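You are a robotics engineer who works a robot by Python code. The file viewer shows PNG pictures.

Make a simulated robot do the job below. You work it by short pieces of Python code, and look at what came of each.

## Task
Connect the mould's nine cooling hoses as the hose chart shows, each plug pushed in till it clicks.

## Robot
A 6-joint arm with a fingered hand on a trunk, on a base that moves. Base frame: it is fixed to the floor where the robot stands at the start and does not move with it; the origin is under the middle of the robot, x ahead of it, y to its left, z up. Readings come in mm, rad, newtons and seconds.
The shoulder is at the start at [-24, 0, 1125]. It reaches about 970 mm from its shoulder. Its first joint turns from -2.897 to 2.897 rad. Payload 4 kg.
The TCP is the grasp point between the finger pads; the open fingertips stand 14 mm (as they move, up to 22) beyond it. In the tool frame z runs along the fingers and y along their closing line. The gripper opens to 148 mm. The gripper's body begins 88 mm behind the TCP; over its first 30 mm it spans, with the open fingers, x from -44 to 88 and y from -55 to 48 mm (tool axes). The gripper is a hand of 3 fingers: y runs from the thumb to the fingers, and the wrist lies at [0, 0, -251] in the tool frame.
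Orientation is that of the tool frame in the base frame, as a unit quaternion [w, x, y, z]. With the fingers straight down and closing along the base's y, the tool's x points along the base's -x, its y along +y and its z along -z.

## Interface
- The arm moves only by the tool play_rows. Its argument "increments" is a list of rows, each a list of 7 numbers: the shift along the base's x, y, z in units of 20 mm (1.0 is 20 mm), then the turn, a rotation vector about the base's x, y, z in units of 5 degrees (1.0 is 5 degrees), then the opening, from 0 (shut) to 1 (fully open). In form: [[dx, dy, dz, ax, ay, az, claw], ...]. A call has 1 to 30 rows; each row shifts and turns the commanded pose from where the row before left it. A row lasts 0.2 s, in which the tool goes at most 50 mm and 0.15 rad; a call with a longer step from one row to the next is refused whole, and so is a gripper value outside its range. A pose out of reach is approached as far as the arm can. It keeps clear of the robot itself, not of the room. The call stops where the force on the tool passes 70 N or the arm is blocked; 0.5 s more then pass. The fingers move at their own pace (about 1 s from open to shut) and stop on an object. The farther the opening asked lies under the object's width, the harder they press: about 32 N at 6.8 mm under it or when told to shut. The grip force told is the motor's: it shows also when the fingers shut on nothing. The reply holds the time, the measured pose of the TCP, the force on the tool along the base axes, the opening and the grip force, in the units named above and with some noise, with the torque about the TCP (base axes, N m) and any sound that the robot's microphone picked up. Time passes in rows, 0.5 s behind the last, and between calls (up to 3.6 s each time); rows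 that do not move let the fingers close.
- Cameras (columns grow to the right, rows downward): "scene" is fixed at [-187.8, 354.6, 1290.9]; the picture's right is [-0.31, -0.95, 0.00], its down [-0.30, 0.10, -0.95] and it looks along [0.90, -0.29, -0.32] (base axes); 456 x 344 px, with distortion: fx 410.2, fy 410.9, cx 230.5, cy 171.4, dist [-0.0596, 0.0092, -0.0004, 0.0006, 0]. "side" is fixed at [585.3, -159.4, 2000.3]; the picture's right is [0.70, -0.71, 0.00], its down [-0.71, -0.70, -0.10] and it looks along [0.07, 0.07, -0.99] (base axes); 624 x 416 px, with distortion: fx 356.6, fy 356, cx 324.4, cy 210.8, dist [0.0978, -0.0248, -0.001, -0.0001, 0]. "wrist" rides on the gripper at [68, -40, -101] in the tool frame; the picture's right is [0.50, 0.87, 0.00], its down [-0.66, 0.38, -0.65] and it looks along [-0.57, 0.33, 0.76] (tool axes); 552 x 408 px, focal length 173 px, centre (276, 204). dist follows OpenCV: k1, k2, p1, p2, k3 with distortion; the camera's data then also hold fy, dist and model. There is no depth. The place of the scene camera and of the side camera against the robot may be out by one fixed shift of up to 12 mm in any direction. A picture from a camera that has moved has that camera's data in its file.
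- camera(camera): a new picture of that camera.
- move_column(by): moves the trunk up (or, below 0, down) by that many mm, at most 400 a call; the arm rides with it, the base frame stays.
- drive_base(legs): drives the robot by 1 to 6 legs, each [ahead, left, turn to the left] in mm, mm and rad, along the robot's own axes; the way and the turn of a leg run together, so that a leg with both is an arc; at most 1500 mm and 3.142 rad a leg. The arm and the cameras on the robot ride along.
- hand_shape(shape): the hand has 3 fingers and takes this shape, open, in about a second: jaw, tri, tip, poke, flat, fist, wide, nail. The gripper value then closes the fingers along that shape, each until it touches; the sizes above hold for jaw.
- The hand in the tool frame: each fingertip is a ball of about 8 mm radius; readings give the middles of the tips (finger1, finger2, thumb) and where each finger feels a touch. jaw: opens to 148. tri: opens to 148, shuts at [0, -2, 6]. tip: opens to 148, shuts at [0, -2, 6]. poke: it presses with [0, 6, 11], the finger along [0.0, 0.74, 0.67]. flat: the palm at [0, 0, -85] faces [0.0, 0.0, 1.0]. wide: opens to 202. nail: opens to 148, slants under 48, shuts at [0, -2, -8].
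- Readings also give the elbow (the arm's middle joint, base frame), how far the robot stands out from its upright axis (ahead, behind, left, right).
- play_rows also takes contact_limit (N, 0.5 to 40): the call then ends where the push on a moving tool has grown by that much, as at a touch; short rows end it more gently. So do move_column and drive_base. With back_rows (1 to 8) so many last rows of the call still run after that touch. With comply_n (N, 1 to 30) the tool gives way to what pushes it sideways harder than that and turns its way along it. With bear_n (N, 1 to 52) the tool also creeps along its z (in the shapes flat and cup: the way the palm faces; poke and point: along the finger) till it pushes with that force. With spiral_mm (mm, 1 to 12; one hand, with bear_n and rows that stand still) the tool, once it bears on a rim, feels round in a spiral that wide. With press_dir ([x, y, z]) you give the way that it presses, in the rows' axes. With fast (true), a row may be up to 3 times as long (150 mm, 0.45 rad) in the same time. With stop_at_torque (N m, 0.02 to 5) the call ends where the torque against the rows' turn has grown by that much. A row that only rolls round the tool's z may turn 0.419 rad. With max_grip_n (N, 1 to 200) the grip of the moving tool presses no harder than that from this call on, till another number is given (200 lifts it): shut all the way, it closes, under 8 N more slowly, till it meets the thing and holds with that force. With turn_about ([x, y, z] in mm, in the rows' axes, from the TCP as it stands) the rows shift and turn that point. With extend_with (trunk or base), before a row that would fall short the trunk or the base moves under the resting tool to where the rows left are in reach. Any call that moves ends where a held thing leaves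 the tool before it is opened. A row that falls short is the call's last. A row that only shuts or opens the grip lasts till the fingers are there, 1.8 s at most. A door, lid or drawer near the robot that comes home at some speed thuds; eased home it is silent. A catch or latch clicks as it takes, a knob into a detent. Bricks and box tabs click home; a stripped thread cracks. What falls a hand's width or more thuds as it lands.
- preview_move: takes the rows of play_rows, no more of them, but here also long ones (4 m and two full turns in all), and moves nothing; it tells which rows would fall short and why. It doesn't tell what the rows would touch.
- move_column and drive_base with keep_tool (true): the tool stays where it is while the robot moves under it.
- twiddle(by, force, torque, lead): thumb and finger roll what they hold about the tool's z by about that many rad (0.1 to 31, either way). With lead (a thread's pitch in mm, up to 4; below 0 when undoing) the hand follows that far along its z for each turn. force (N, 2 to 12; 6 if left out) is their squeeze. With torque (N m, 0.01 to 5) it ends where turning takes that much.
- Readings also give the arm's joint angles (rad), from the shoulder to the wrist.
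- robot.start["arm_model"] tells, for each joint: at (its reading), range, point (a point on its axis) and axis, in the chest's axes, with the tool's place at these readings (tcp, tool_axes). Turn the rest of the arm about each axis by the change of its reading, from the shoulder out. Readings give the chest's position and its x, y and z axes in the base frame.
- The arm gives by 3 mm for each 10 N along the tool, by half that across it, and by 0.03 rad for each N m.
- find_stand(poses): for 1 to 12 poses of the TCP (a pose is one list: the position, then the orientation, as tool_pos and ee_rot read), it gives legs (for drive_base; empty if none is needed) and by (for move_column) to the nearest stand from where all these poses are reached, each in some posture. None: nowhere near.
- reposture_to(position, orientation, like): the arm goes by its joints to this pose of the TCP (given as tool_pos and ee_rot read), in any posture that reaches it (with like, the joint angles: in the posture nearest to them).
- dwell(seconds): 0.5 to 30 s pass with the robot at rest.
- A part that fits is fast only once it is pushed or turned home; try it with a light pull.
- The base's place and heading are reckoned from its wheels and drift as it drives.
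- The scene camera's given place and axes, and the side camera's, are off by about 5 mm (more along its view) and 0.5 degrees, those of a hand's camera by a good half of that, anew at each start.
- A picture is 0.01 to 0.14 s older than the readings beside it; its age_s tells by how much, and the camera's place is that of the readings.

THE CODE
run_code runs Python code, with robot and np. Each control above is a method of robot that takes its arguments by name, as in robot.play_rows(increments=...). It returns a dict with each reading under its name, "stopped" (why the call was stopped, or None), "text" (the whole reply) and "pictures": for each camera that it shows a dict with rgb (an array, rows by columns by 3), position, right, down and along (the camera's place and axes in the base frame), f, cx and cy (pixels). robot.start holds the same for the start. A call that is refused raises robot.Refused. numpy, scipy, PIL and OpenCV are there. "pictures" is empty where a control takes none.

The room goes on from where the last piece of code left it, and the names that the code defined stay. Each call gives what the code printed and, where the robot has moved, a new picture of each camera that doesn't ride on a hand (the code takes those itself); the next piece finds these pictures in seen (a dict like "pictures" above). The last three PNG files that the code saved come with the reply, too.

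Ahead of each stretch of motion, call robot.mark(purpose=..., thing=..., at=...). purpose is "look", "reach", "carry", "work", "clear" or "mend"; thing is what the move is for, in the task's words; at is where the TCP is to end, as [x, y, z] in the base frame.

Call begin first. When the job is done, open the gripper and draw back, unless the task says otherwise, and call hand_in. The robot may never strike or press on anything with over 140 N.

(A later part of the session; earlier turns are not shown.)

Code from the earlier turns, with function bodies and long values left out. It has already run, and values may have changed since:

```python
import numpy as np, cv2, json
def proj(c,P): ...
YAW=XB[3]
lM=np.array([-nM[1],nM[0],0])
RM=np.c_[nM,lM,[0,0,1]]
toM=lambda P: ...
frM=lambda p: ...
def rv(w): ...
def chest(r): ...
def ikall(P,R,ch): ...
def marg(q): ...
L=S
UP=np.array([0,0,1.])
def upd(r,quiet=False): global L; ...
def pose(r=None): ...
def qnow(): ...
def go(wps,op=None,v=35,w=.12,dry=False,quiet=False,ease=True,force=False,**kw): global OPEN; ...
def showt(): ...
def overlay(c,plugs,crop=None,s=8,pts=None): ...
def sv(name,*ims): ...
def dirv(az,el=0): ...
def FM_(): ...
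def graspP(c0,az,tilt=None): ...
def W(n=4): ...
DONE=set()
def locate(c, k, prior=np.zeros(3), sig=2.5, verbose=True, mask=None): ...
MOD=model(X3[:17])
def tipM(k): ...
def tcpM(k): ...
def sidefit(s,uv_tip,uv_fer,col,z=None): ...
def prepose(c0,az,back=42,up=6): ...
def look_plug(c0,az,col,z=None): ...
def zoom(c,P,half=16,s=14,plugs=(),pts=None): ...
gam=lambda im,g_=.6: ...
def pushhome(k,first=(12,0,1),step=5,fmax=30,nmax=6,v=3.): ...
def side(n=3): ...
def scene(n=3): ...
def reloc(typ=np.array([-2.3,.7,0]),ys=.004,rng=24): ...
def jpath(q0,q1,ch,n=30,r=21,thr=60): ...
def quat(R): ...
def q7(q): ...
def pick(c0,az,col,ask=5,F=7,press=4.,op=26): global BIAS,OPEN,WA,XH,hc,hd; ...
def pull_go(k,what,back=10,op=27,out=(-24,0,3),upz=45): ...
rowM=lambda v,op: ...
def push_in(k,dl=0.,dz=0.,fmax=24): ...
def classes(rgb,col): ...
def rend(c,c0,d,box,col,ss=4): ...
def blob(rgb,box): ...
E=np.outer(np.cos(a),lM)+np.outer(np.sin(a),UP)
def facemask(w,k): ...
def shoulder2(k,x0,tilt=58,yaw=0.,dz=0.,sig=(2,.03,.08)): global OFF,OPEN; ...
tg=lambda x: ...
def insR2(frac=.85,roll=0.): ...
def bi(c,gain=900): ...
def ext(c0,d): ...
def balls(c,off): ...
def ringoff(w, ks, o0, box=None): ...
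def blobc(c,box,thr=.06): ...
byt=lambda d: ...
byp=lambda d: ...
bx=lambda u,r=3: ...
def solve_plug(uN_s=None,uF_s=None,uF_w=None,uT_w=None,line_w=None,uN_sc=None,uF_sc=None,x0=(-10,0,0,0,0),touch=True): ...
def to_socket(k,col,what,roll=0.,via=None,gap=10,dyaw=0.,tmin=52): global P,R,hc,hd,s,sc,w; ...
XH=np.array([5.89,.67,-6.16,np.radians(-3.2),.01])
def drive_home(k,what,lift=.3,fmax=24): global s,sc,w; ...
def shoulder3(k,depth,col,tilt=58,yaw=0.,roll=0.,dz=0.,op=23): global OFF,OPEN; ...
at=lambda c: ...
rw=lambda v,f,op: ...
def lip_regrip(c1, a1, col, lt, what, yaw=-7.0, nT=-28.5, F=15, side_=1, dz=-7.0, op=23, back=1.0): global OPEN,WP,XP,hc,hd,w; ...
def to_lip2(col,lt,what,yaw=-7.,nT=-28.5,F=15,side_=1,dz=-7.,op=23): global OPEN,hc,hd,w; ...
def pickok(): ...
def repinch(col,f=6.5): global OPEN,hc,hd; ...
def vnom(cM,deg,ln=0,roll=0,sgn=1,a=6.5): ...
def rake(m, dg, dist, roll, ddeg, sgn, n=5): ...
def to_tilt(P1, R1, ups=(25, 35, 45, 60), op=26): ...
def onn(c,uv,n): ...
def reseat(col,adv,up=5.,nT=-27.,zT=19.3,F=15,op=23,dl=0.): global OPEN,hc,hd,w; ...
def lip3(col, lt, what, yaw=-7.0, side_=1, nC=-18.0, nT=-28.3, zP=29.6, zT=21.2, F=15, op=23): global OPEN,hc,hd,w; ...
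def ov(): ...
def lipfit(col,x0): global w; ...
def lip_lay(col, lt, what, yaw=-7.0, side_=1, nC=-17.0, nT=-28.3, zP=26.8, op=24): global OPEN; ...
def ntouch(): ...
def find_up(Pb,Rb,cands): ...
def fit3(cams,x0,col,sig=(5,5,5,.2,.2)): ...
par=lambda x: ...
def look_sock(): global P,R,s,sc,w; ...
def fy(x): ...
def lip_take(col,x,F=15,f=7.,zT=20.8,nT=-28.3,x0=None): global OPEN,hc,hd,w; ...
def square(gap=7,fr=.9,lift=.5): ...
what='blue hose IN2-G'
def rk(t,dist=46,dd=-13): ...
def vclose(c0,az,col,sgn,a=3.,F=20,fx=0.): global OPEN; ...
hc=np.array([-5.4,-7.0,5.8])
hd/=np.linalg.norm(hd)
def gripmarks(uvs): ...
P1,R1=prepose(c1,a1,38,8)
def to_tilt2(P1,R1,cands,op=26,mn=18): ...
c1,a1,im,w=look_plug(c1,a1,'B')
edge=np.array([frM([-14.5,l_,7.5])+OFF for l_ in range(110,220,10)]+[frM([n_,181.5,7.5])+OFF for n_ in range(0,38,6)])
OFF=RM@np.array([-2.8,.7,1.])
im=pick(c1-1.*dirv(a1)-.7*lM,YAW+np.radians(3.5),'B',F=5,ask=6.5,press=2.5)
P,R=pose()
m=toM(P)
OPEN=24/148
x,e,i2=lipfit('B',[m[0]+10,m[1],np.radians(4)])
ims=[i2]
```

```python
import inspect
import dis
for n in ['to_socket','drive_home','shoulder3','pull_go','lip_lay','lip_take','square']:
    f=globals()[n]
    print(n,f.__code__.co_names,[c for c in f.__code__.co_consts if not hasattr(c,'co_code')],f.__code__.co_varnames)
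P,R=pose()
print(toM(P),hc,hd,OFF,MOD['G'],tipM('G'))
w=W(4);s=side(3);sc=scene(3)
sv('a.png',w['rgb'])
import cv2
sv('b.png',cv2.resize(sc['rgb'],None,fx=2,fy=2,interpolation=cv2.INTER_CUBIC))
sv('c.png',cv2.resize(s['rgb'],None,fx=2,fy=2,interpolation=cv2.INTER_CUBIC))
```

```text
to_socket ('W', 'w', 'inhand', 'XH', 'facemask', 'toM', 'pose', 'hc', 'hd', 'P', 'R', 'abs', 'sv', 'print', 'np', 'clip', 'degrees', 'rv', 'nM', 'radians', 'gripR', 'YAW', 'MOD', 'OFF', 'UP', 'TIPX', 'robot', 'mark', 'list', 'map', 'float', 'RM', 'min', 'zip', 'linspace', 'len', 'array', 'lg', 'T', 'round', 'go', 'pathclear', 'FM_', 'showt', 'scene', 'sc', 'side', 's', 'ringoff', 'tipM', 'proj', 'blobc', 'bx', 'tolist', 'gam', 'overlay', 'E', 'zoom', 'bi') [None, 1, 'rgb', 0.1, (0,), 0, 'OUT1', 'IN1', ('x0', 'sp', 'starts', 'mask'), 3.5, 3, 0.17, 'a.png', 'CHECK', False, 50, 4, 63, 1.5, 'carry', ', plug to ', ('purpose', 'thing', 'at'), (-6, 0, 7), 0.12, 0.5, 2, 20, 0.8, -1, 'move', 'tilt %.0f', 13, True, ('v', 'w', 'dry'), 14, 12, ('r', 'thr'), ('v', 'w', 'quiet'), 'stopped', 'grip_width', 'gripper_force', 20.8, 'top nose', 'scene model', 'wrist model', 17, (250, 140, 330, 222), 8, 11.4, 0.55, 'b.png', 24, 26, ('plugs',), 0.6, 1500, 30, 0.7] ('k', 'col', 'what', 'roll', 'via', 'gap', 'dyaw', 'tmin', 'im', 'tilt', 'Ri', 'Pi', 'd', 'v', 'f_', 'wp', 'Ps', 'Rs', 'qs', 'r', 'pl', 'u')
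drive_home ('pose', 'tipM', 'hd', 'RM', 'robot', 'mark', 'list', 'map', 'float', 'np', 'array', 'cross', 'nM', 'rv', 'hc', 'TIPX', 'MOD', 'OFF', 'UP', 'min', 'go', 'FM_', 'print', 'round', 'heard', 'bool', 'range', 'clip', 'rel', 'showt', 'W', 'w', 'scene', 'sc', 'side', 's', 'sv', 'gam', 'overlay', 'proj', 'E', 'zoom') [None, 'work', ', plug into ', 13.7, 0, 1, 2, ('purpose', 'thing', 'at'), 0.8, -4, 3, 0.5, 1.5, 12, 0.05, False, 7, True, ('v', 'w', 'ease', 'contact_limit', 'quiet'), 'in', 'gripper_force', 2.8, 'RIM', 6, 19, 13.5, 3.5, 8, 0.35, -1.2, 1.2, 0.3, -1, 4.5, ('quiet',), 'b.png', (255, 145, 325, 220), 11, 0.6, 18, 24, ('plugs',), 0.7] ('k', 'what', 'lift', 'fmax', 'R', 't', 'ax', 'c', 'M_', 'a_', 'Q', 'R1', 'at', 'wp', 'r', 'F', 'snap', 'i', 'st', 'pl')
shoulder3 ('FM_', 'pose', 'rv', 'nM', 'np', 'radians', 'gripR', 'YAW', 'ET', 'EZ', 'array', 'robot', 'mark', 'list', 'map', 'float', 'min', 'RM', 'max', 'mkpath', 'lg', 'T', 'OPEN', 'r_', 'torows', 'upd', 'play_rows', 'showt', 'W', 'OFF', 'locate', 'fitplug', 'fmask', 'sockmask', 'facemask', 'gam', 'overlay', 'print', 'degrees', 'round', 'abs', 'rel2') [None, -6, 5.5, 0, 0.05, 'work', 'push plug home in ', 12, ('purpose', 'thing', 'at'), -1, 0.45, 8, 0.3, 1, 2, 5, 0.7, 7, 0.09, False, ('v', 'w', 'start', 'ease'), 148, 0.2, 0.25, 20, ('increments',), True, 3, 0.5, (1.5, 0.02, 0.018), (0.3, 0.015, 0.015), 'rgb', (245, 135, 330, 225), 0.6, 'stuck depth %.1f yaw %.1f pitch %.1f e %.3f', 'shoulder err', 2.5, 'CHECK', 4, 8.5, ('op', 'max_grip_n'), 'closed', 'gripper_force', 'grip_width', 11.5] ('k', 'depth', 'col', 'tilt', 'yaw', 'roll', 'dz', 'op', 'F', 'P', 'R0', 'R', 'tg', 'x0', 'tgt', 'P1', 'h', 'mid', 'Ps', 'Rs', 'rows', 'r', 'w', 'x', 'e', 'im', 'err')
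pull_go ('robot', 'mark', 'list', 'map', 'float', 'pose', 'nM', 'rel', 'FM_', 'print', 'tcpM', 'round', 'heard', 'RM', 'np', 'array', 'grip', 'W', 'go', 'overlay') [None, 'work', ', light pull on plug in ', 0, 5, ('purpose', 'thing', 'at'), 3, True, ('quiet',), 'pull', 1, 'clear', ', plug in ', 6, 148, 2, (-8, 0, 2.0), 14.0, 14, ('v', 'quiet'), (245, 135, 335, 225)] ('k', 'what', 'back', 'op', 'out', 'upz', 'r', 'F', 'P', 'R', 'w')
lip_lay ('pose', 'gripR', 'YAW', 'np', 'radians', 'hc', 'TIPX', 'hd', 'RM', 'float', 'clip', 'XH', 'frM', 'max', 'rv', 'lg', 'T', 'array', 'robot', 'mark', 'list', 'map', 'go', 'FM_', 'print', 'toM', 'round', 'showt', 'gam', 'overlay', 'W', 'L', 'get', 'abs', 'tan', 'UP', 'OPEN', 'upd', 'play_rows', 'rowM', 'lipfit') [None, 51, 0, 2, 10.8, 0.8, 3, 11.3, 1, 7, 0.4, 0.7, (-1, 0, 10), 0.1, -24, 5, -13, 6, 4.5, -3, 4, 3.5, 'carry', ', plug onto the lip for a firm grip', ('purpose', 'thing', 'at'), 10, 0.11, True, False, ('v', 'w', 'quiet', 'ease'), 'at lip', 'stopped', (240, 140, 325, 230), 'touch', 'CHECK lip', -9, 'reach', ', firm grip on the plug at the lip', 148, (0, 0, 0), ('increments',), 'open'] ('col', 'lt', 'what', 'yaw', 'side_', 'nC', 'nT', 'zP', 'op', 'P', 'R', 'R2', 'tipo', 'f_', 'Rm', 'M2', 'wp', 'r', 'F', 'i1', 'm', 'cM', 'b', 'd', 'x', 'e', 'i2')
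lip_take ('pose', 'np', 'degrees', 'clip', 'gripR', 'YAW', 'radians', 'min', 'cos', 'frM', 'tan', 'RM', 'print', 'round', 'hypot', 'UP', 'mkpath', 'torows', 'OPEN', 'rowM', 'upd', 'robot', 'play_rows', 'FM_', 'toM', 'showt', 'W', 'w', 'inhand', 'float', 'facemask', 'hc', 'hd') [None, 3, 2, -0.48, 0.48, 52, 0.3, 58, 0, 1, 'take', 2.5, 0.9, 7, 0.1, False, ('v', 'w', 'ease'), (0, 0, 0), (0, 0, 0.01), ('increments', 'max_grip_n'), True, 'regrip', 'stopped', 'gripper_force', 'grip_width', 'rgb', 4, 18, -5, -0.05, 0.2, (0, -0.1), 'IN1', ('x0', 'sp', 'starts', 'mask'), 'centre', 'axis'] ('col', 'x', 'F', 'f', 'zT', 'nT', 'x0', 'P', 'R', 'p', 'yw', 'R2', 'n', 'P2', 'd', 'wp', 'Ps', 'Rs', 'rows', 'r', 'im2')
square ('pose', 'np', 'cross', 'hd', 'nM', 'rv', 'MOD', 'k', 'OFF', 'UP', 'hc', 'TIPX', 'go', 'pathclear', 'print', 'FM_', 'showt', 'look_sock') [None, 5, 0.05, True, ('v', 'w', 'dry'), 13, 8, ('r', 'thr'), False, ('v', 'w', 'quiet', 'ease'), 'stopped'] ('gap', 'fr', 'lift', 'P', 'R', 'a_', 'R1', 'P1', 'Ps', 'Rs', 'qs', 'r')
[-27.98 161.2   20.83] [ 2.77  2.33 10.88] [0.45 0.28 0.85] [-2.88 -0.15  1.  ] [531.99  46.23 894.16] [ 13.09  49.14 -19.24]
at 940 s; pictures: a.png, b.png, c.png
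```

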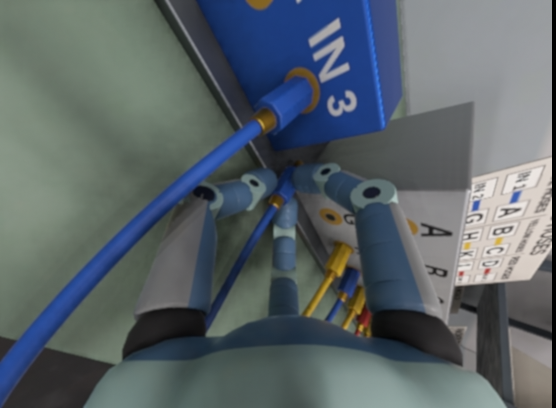

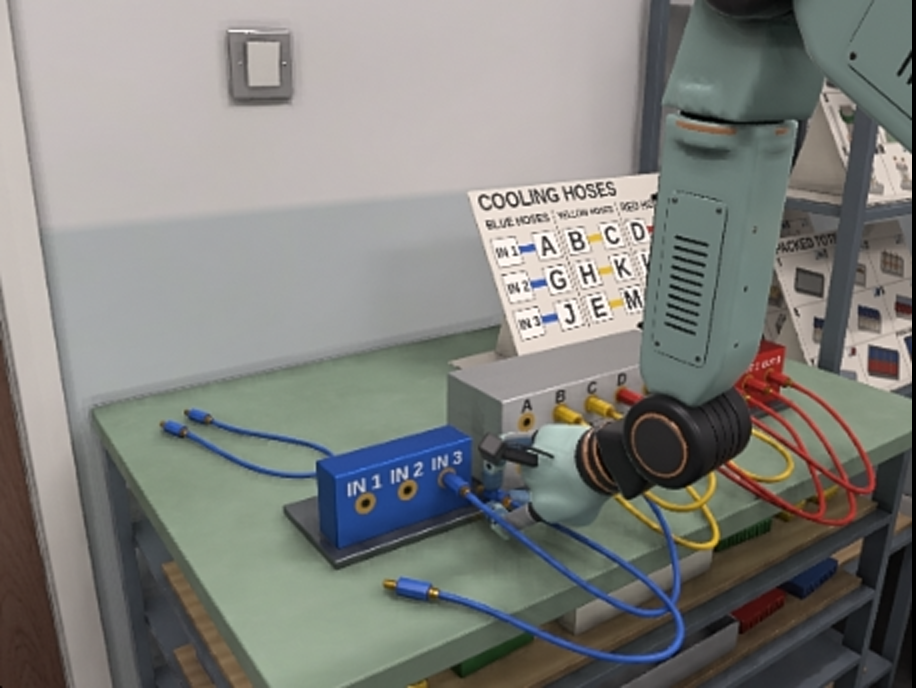

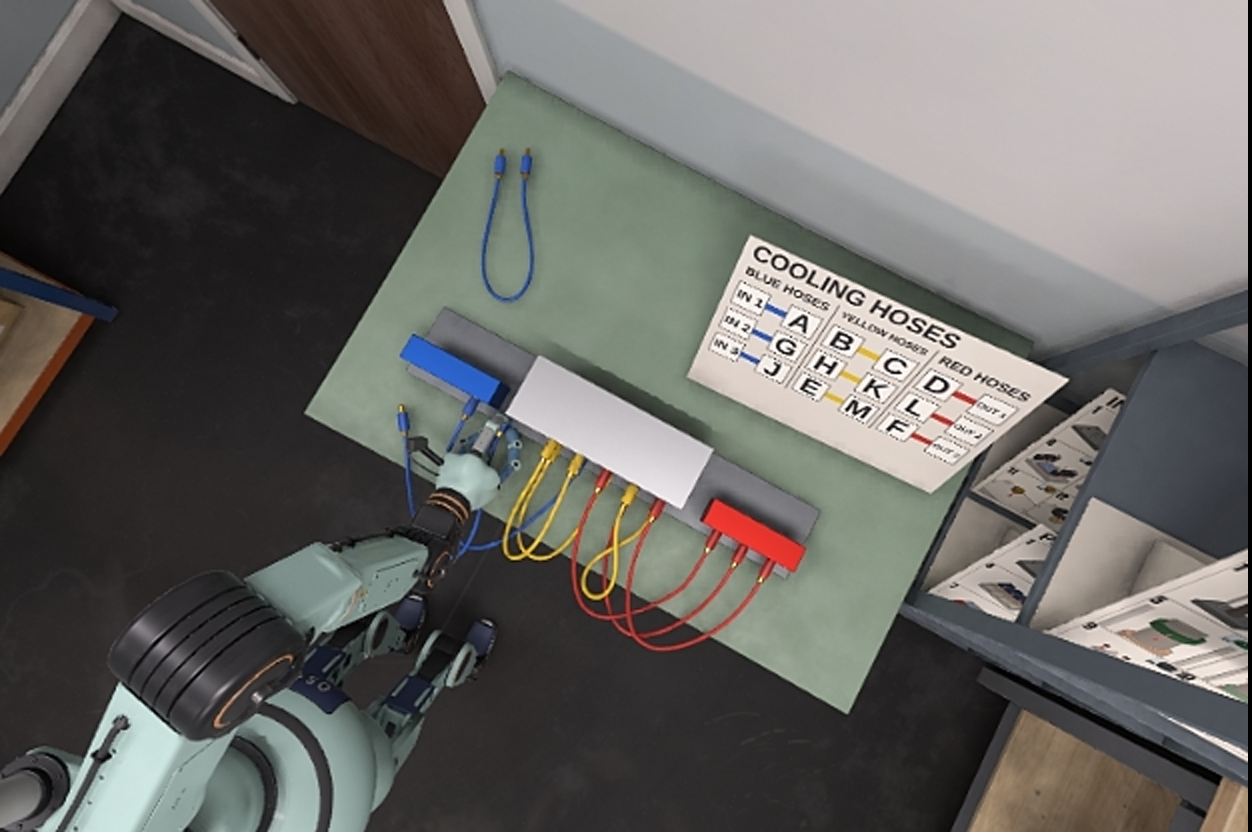

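```python
k='G'
r=to_socket('G','B',what,-3.0,via=[[-9,1,6],[-22,-2,16],[-23,-28,22]])
print(r)
```

```text
in hand [10.68  0.52 -4.16] yaw,pitch [ 0.99 -8.17] tip [37.89  0.99 -8.06] alts [(0.085, -8.2)] res [ 1.1  -2.13]
move [-22.1 -46.6  15. ] tilt 62
rows 8 ikerr 0.0001 margin 0.30 maxstep 0.05 minJ6 0.87 qend [ 0.44  0.87  2.25 -0.28 -1.13  1.01]
clear {'plate': (3.0, 'sph10', 'row0'), 'table': (3.4, 'sph13', 'row0')}
None [-0.13  0.25  0.  ] 16.7 14.5
tips(f,s,h) [[11.7, -0.6, 8.6], [-0.1, 12.2, -5.8], [-0.3, -11.2, -8.4]] touch [[11.0, 0.1, 2.8], [0.2, 8.0, -3.8], [-0.1, -6.3, -6.2]]
[('G', 28, array([ 1.02, -0.54]), 0.1)] [-6.9  -0.35 -1.27] [ 1.   -0.    0.07]
top nose [264.3 217.9] [264.91 218.51] scene model [265.9 235.3] wrist model [[275.9, 200.9], [300.1, 162.7]]
True
at 943 s; pictures: scene, side, a.png, b.png
```

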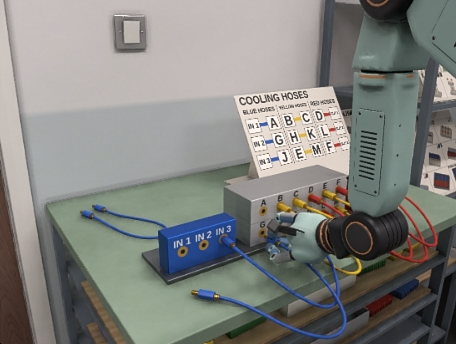

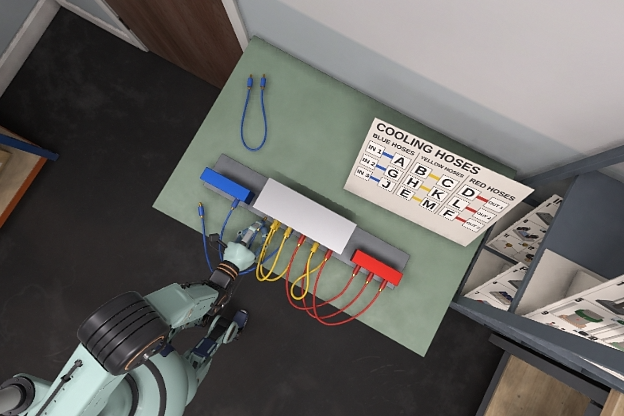

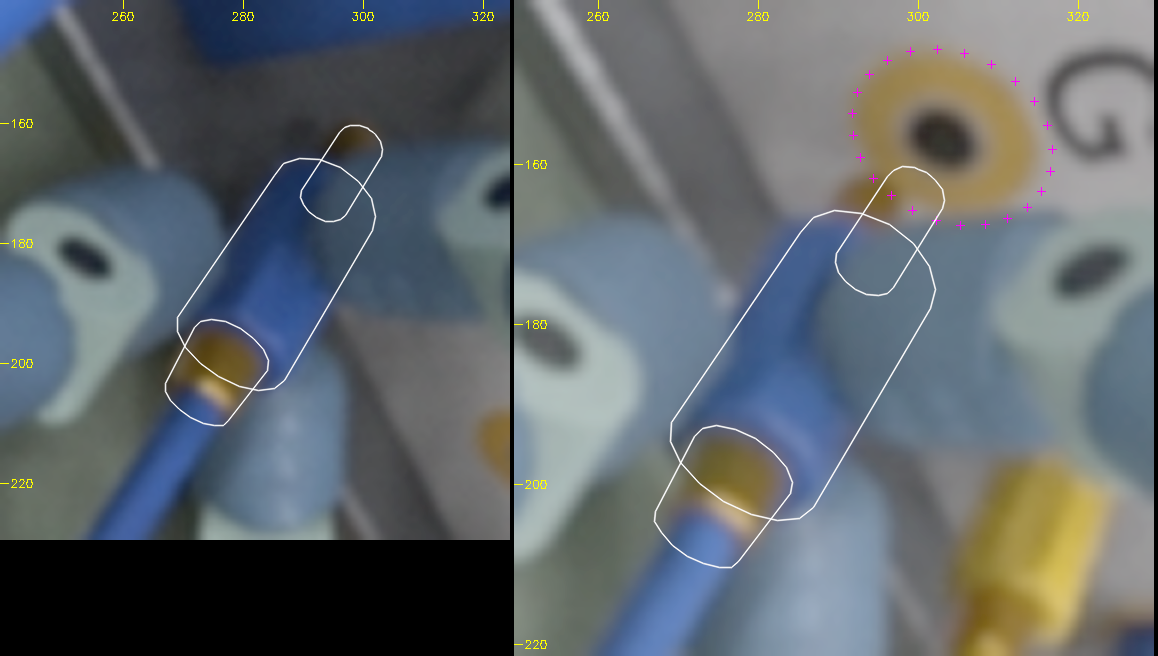

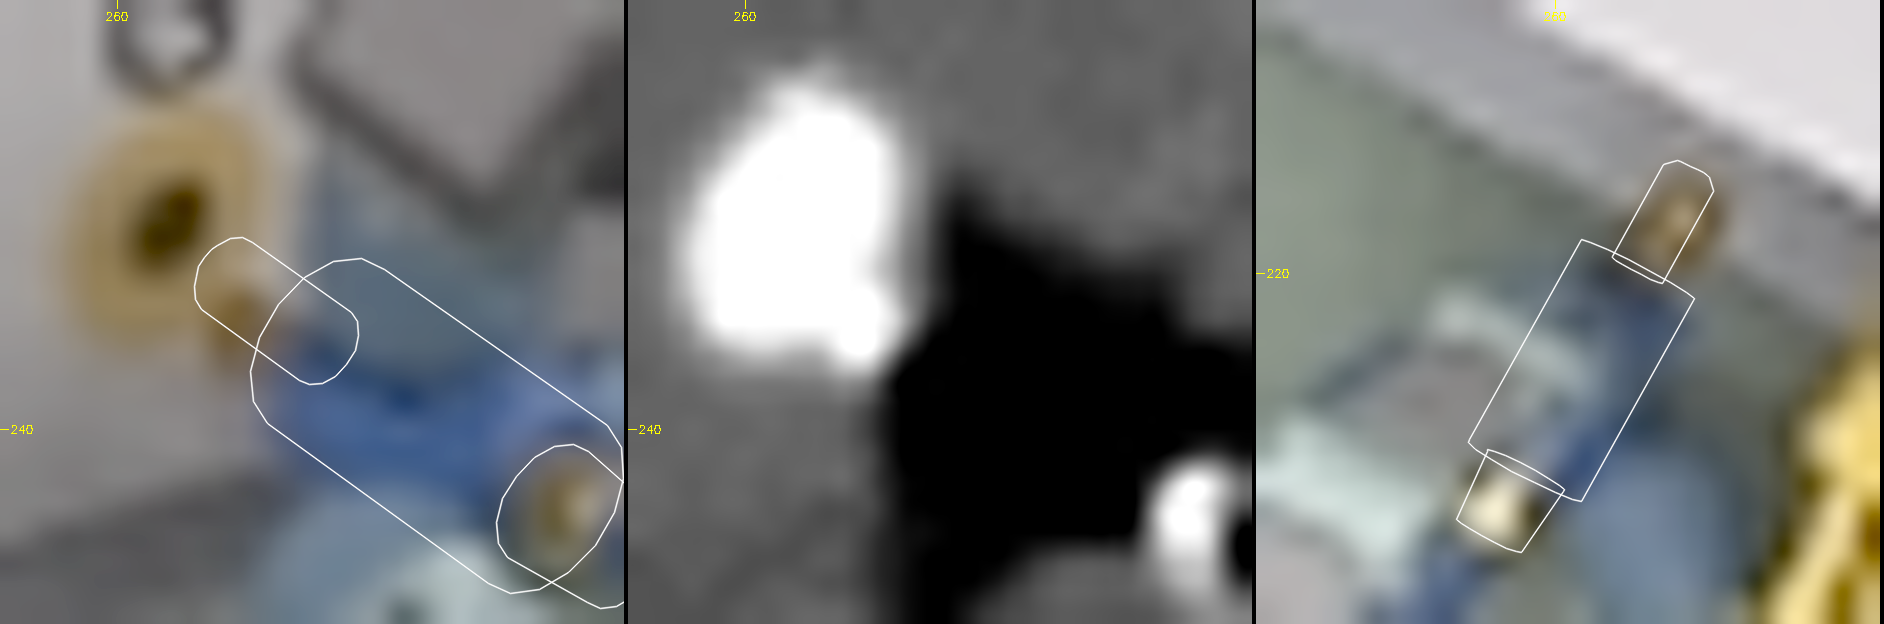

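```python
w=W(4);s=side(4);sc=scene(4);OFF=locate(w,k,OFF)
hc0,hd0=hc.copy(),hd.copy()
hc,hd=solve_plug(uN_s=(264.8,218.4),uF_s=(257.8,229.0),uF_w=(275.7,200.0),uT_w=(295.1,164.1),uN_sc=(264.8,236.4),uF_sc=(277.2,243.1),x0=(-10,0,0,0,0))
ov()
print(OFF,tipM(k))
```

```text
rings [('A', [1.5, 0.9], np.float64(10.18), 48), ('G', [1.6, 0.4], np.float64(10.07), 27)] off M [-3.72  2.12  0.99] res 0.2 dP [-0.56 -0.84  2.01]
tip [-6.4 -1.4 -5.5] yaw,pitch [-1.2 -3.1] res [-0.  -1.7  1.2 -0.9  0.7  0.2  0.7 -1.2  3.4  0.7  1.7  0.2  0.2  2.1 -1.1] sd [0.4 0.5 0.5]
in hand [10.1 -0.5 -4.8] [ 0.96  0.03 -0.26]
[-4.17  0.94  0.99] [-6.4  -1.36 -5.47]
at 943 s; pictures: b.png
```

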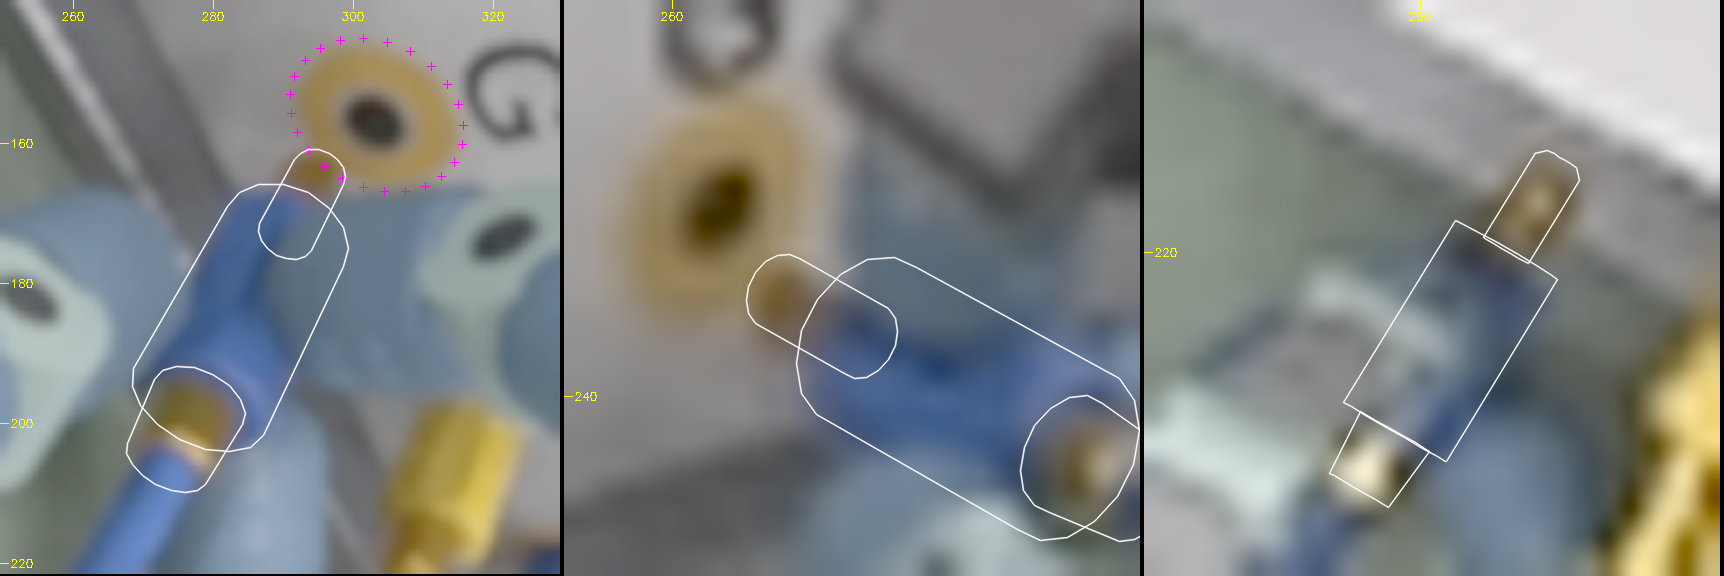

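```python
r=drive_home(k,what,0.6,16)
print(r, tipM(k), L['grip_width'])
```

```text
STOPPED stopped in row 8: the force on the tool changed by as much as was asked; the commanded pose now lies on the row's line, as far along as the tool got
in [6.9 0.6 2.2] [-0.6  0.9  2.8] [] 15.5
0 [ 8.  -0.3  2.6] [-13.4   1.1   1.2] [] 15.3
1 [9.5 0.6 2.8] [-18.8  -1.    2.3] [] 15.1
tips(f,s,h) [[9.9, -0.3, 7.6], [-0.8, 12.1, -6.1], [0.1, -12.6, -8.9]] touch [[12.4, -0.6, 0.6], [0.2, 7.5, -5.1], [1.1, -7.9, -7.8]]
False [9.5  0.57 2.82] 17.5
at 947 s; pictures: scene, side, b.png
```

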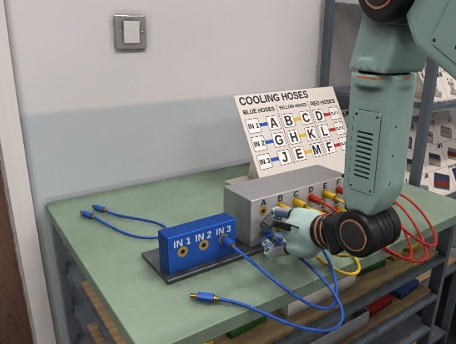

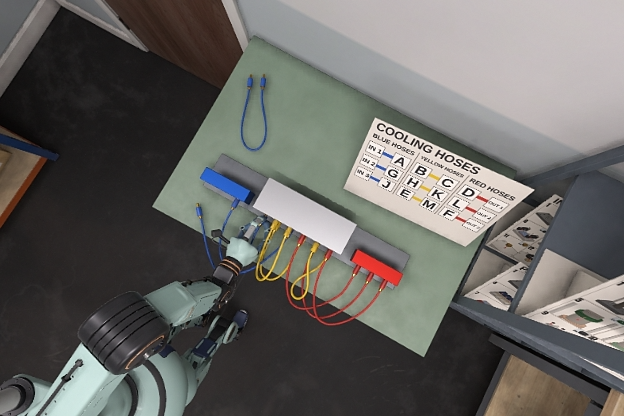

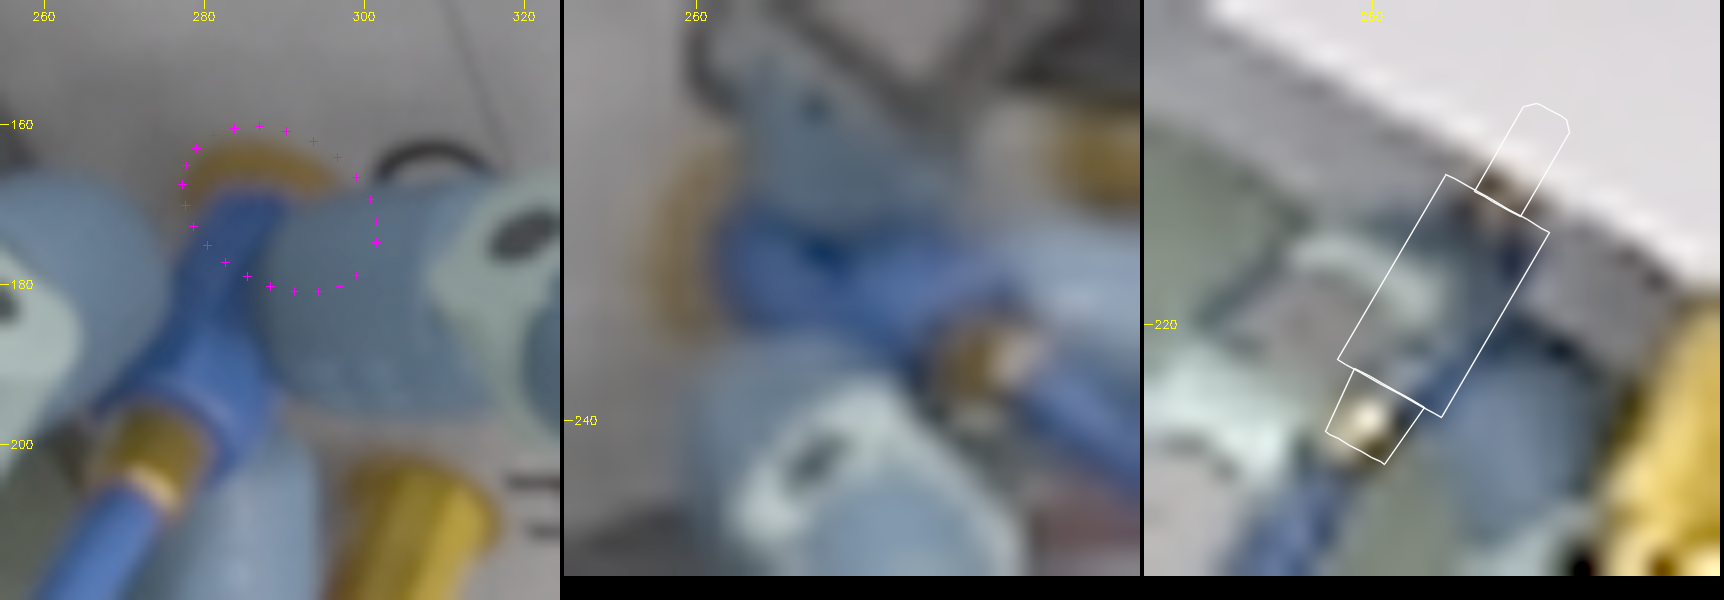

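```python
im,ok=shoulder3(k,7,'B',tilt=58)
sv('a.png',im)
print(ok,FM_())
```

```text
tips(f,s,h) [[17.3, -0.2, 11.3], [-1.8, 17.3, -10.7], [-1.4, -17.0, -10.9]] touch []
rings [('A', [2.9, 0.9], np.float64(10.1), 34)] off M [-3.43  2.68  0.74] res 0.0 dP [-0.64 -0.85  2.12]
stuck depth 9.9 yaw 0.8 pitch 3.1 e 0.106 shoulder err [-7.8 -0.3  0.7] [0.7 1.6 0.5]
CHECK
False [0.69 1.57 0.5 ]
at 948 s; pictures: scene, side, a.png
```

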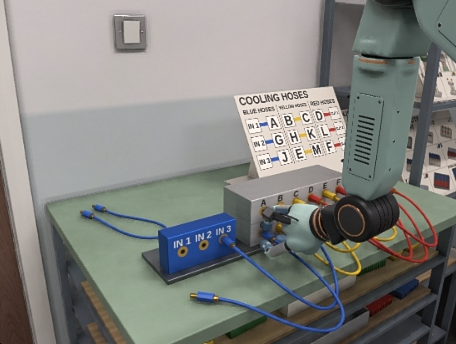

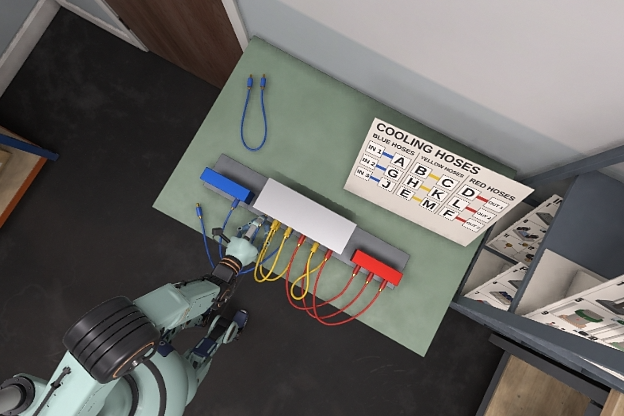

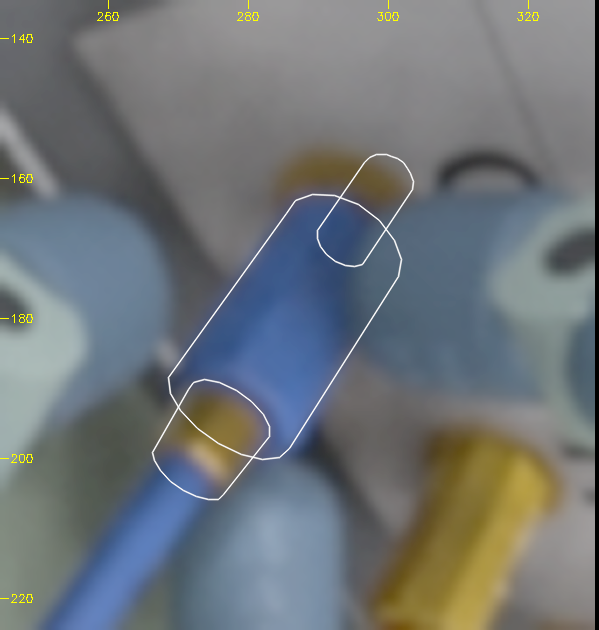

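```python
import io,contextlib
def dsm(f):
    out=[];cur=None
    for ins in dis.get_instructions(f):
        ln=ins.positions.lineno if hasattr(ins,'positions') and ins.positions else ins.starts_line
        if ln and ln!=cur: out.append('\n%d:'%ln);cur=ln
        if ins.opname in('RESUME','PUSH_NULL','PRECALL','CACHE','EXTENDED_ARG'): continue
        a=ins.argrepr.replace('NULL + ','').replace('NULL|self + ','.').replace(' + NULL|self','').replace(' + NULL','')
        o=ins.opname
        if o.startswith('LOAD'): out.append(('.' if 'ATTR' in o or 'METHOD' in o else '')+a)
        elif o.startswith('STORE'): out.append('=>'+a)
        elif o in('BINARY_OP','COMPARE_OP'): out.append(a)
        elif o=='BINARY_SUBSCR': out.append('[]')
        elif o.startswith('CALL'): out.append('call%s'%ins.arg)
        elif o.startswith('BUILD'): out.append(o[6:].lower()+str(ins.arg))
        else: out.append(o.lower()+(':'+a if a else ''))
    print(' '.join(out))
dsm(shoulder3)
dsm(pushhome)
```

```text
make_cell:k make_cell:dz make_cell:par make_cell:tp 
1: 
3: FM_ call0 =>F pose call0 unpack_sequence =>P, R0 rv nM np .radians roll call1 * call1 gripR YAW np .radians yaw call1 + np .radians tilt call1 call2 @ =>R, R -6 ET * 5.5 EZ * + @ =>tp 
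4: k tuple1 <code object <lambda> at 0x7f82116536d0, file "<string>", line 4> make_function set_function_attribute:closure =>par 
5: dz par tp tuple3 <code object <lambda> at 0x7f82112d3870, file "<string>", line 5> make_function set_function_attribute:closure =>tg 
6: np .array depth 0 0.05 list3 call1 =>x0, tg x0 call1 =>tgt 
7: robot .mark 'work' 'push plug home in ' k + list map float tgt 12 nM * + call2 call1 ('purpose', 'thing', 'at') call3 pop_top 
8: P nM min -1 F 0 [] 0.45 * call2 * + =>P1, P1 tgt - RM @ =>h 
9: tgt RM np .array min h 0 [] 8 call2 0.3 h 1 [] * max h 2 [] 5 call2 list3 call1 @ + =>mid 
10: mkpath mid rv lg R, R0 .T @ call1 0.7 * call1 R0 @ tuple2 tgt, R tuple2 list2 7 0.09 P1, R0 tuple2 False ('v', 'w', 'start', 'ease') call5 unpack_sequence =>Ps =>Rs 
11: op 148 / =>OPEN list map float np .r_ P1, P - RM np .array 0 F 1 [] 0.2 * F 2 [] 0.25 * list3 call1 @ + 20 / 0 0 0 OPEN tuple5 [] call2 call1 0 0 0 0 0 0 OPEN list7 list2 torows Ps Rs OPEN call3 + =>rows 
12: upd robot .play_rows rows ('increments',) call1 True call2 =>r showt call0 pop_top 
13: W 3 call1 =>w 
14: 0.5 OFF * 0.5 locate w k OFF call3 * + =>OFF 
15: fitplug w par x0, col list0 (1.5, 0.02, 0.018) list_extend list0 (0.3, 0.015, 0.015) list_extend fmask w 'rgb' [] col call2 sockmask w k call2 * facemask w k call2 * call7 unpack_sequence =>x =>e 
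16: gam overlay w par x call1 list1 (245, 135, 330, 225) 7 call4 0.6 call2 =>im tg x call1 pose call0 0 [] - RM @ =>err 
17: print 'stuck depth %.1f yaw %.1f pitch %.1f e %.3f' x 0 [] np .degrees x 1 [] call1 np .degrees x 2 [] call1 e tuple4 % 'shoulder err' err .round 1 call1 FM_ call0 .round 1 call1 call4 pop_top 
18: x 0 [] 2.5 bool(<) pop_jump_if_true:to L1 np .abs err call1 .max call0 5 bool(>) pop_jump_if_true:to L1 e 0.3 bool(>) pop_jump_if_false:to L2 print 'CHECK' call1 pop_top im False tuple2 return_value 
19: rel2 err 1 4 0 8.5 ('op', 'max_grip_n') call5 =>r print 'closed' FM_ call0 .round 1 call1 r 'gripper_force' [] r 'grip_width' [] call4 pop_top showt call0 pop_top 
20: im r 'grip_width' [] 11.5 < tuple2 return_value

2: 
3: np .array first float call2 =>d 
4: range nmax call1 get_iter for_iter:to L9 =>i 
5: rel d max 2 int np .ceil np .linalg .norm d call1 v / call1 call1 call2 True ('quiet',) call3 =>r FM_ call0 =>F 
6: print i 'tcp' tcpM k call1 .round 1 call1 'F' F .round 1 call1 'grip' r 'gripper_force' [] r 'grip_width' [] heard r call1 r 'stopped' [] copy to_bool pop_jump_if_true:to L2 pop_top '' call10 pop_top 
7: heard r call1 to_bool pop_jump_if_false:to L3 pop_top return_const:True 
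8: r 'stopped' [] to_bool pop_jump_if_true:to L4 tcpM k call1 0 [] -24.5 bool(>) pop_jump_if_false:to L5 pop_top return_const:False 
9: np .array F 0 [] fmax unary_negative 8 + bool(>) pop_jump_if_false:to L6 step jump_forward:to L8 F 0 [] fmax unary_negative bool(<) pop_jump_if_false:to L7 0 jump_forward:to L8 2 np .clip 0.45 F 1 [] * -3 3 call3 np .clip 0.45 F 2 [] * -3 4 call3 list3 call1 =>d jump_backward:to L1 
4: end_for pop_top 
10: return_const:False
at 948 s; pictures: none, as the robot has not moved
```

```python
print(tcpM(k),FM_())
robot.mark(purpose='work',thing='push plug home in G',at=list(map(float,pose()[0])))
err=np.array([-7.8,-0.3,0.7])
rows=[rowM(err*0.5,OPEN) if False else list(map(float,np.r_[RM@(err*f_)/20,0,0,0,o_])) for f_,o_ in [(0.55,23/148),(0.45,23/148),(0,0),(0,0),(0,0),(0,0)]]
r=upd(robot.play_rows(increments=rows,max_grip_n=8.5),True)
OPEN=0.0
print(tcpM(k),FM_(),r['gripper_force'],r['grip_width'],r['stopped'])
showt()
w=W(3)
sv('a.png',gam(overlay(w,[],(245,135,330,225),7),0.6))
```

```text
[-32.89  -0.28   4.17] [0.69 1.57 0.5 ]
[-40.27  -1.16   6.07] [-1.04  0.07  1.12] 6.7 8.9 None
tips(f,s,h) [[13.6, 1.1, 6.4], [1.1, 10.6, -9.1], [0.7, -10.6, -8.9]] touch [[15.9, -1.1, -1.1], [4.1, 4.8, -8.6], [1.7, -4.9, -8.7]]
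at 950 s; pictures: scene, side, a.png
```

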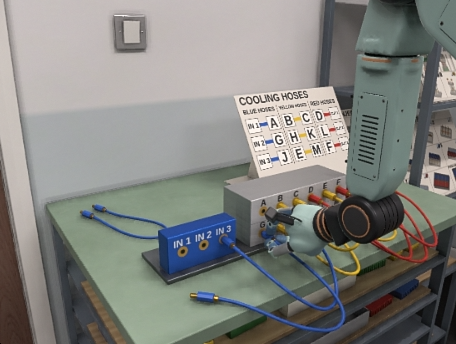

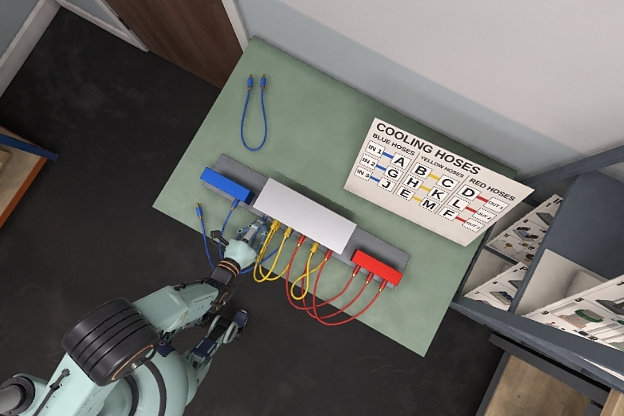

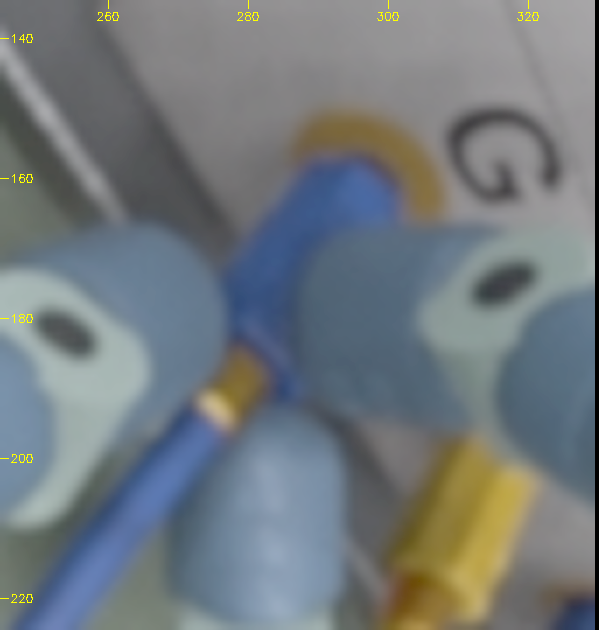

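```python
ok=pushhome(k,(11,0,1))
print(ok)
if ok:
    DONE.add(k)
    out=pull_go(k,what,10,op=25)
    print(type(out))
    if isinstance(out,np.ndarray): sv('a.png',out)
else:
    w=W(3);sv('a.png',gam(overlay(w,[],(245,135,330,225),7),0.6))
```

```text
0 tcp [-38.2  -0.8   7.1] F [-17.   -0.5   3.7] grip 4.6 10.3 [] 
1 tcp [-33.8   0.    7.8] F [-16.4  -0.1   1.5] grip 4.8 10.8 ['heard: snap'] 
True
pull [-34.5   0.4   7.4] [-0.1  1.2  0.9] []
<class 'numpy.ndarray'>
at 956 s; pictures: scene, side, a.png
```

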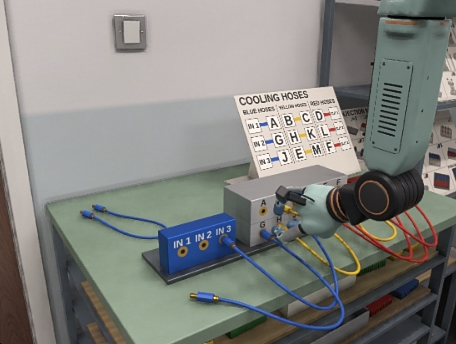

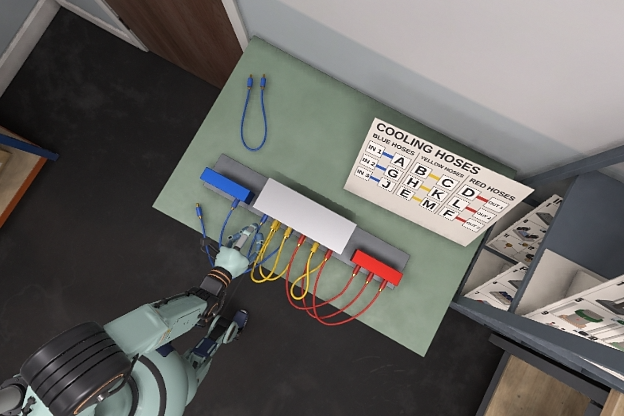

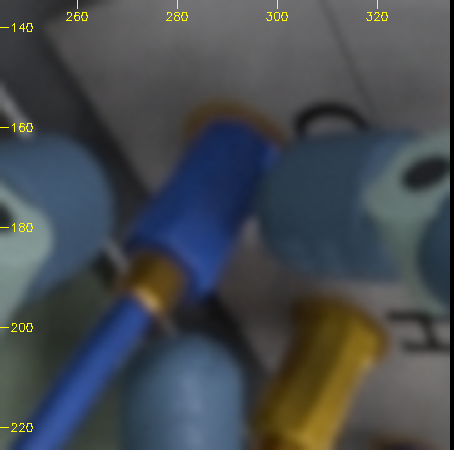

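```python
s=side(4);sc=scene(4);w=W(3)
print(toM(pose()[0]))
dsm(sidefit);dsm(look_plug);dsm(pick);dsm(prepose);dsm(graspP)
c0=frM(np.array([-88,305,7.]))
sv('a.png',zoom(s,c0,20,20),zoom(sc,c0,26,16))
sv('b.png',cv2.resize(sc['rgb'],None,fx=2,fy=2,interpolation=cv2.INTER_CUBIC))
```

```text
[-68.6  115.59  86.63]
make_cell:z 
6: 
7: z pop_jump_if_not_none:to L1 ZT RP + jump_forward:to L2 z =>z 
8: onz s, uv_tip z call3 =>A onz s, uv_fer z call3 =>B, A B - np .linalg .norm A, B - call1 / =>d, A B + 2 / 4.5 d * - =>c0 
9: z tuple1 <code object <lambda> at 0x7f82115b9a50, file "code37", line 9> make_function set_function_attribute:closure =>par 
10: fitplug s, par c0 0 [] c0 1 [] np .arctan2 d 1 [] d 0 [] call2 list3 col list0 (4, 4, 0.2) list_extend list0 (0.8, 0.8, 0.04) list_extend 4 ('pad',) call7 unpack_sequence =>x, e 
11: print 'side fit M' toM par x call1 0 [] call1 'dir' np .degrees wrapq x 2 [] YAW - call1 call1 .round 1 call1 'err %.2f' e % call5 pop_top par x call1 0 [] x 2 [] tuple2 return_value

2: 
3: W call0 =>w fit_table w, c0 az, col z FO ('z', 'mask') call6 unpack_sequence =>c, a =>e 
4: print 'wrist fit M' toM c call1 'dir %.1f' np .degrees wrapq a YAW - call1 call1 % 'moved' c, c0 - RM @ .round 1 call1 'err %.3f' e % 'dP' w 'dP' [] RM @ call8 pop_top 
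5: c, a overlay w, c dirv a call1 tuple2 list1 6 ('s',) call3 w tuple4 return_value

1: 
3: graspP c0, az call2 unpack_sequence =>Pg, Rg 
4: go Pg 5 Rg None None slice2 2 tuple2 [] * - 9 UP * + Rg tuple2 list1 op 148 / 14 True ('op', 'v', 'quiet') call4 =>r 
5: go Pg 2 UP * + Rg tuple2 Pg 8 UP * - Rg tuple2 list2 4 False 5 True ('v', 'ease', 'contact_limit', 'quiet') call5 =>r 
6: print 'down: TCP-Pg' pose call0 0 [] Pg - RM @ .round 1 call1 'F' FM_ call0 .round 1 call1 call4 pop_top showt call0 pop_top 
7: ask 148 / =>OPEN 
8: 0 0 press unary_negative 40 / 0 0 0 OPEN list7 list1 2 * 0 0 0 0 0 0 OPEN list7 list1 4 * + =>rows 
9: upd robot .play_rows rows, F ('increments', 'max_grip_n') call2 True call2 =>r print 'grip' r 'gripper_force' [] r 'grip_width' [] FM_ call0 .round 1 call1 r 'stopped' [] 'tcp z %.1f' toM pose call0 0 [] call1 2 [] % call6 pop_top showt call0 pop_top 
10: W 4 call1 =>WA 
11: inhand WA 'rgb' [] col FC 0 -10.5 0 0 tuple5 0.008 ('x0', 'sp') call4 unpack_sequence =>hc =>hd =>im 
12: im return_value

12: 
13: graspP c0, az call2 unpack_sequence =>Pg, Rg Pg, back Rg None None slice2 2 tuple2 [] * - up UP * + Rg tuple2 return_value

6: 
7: gripR az TILT call2 =>R np .array c0 call1 R GF FC * GH HC * + @ - R tuple2 return_value
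at 956 s; pictures: a.png, b.png
```

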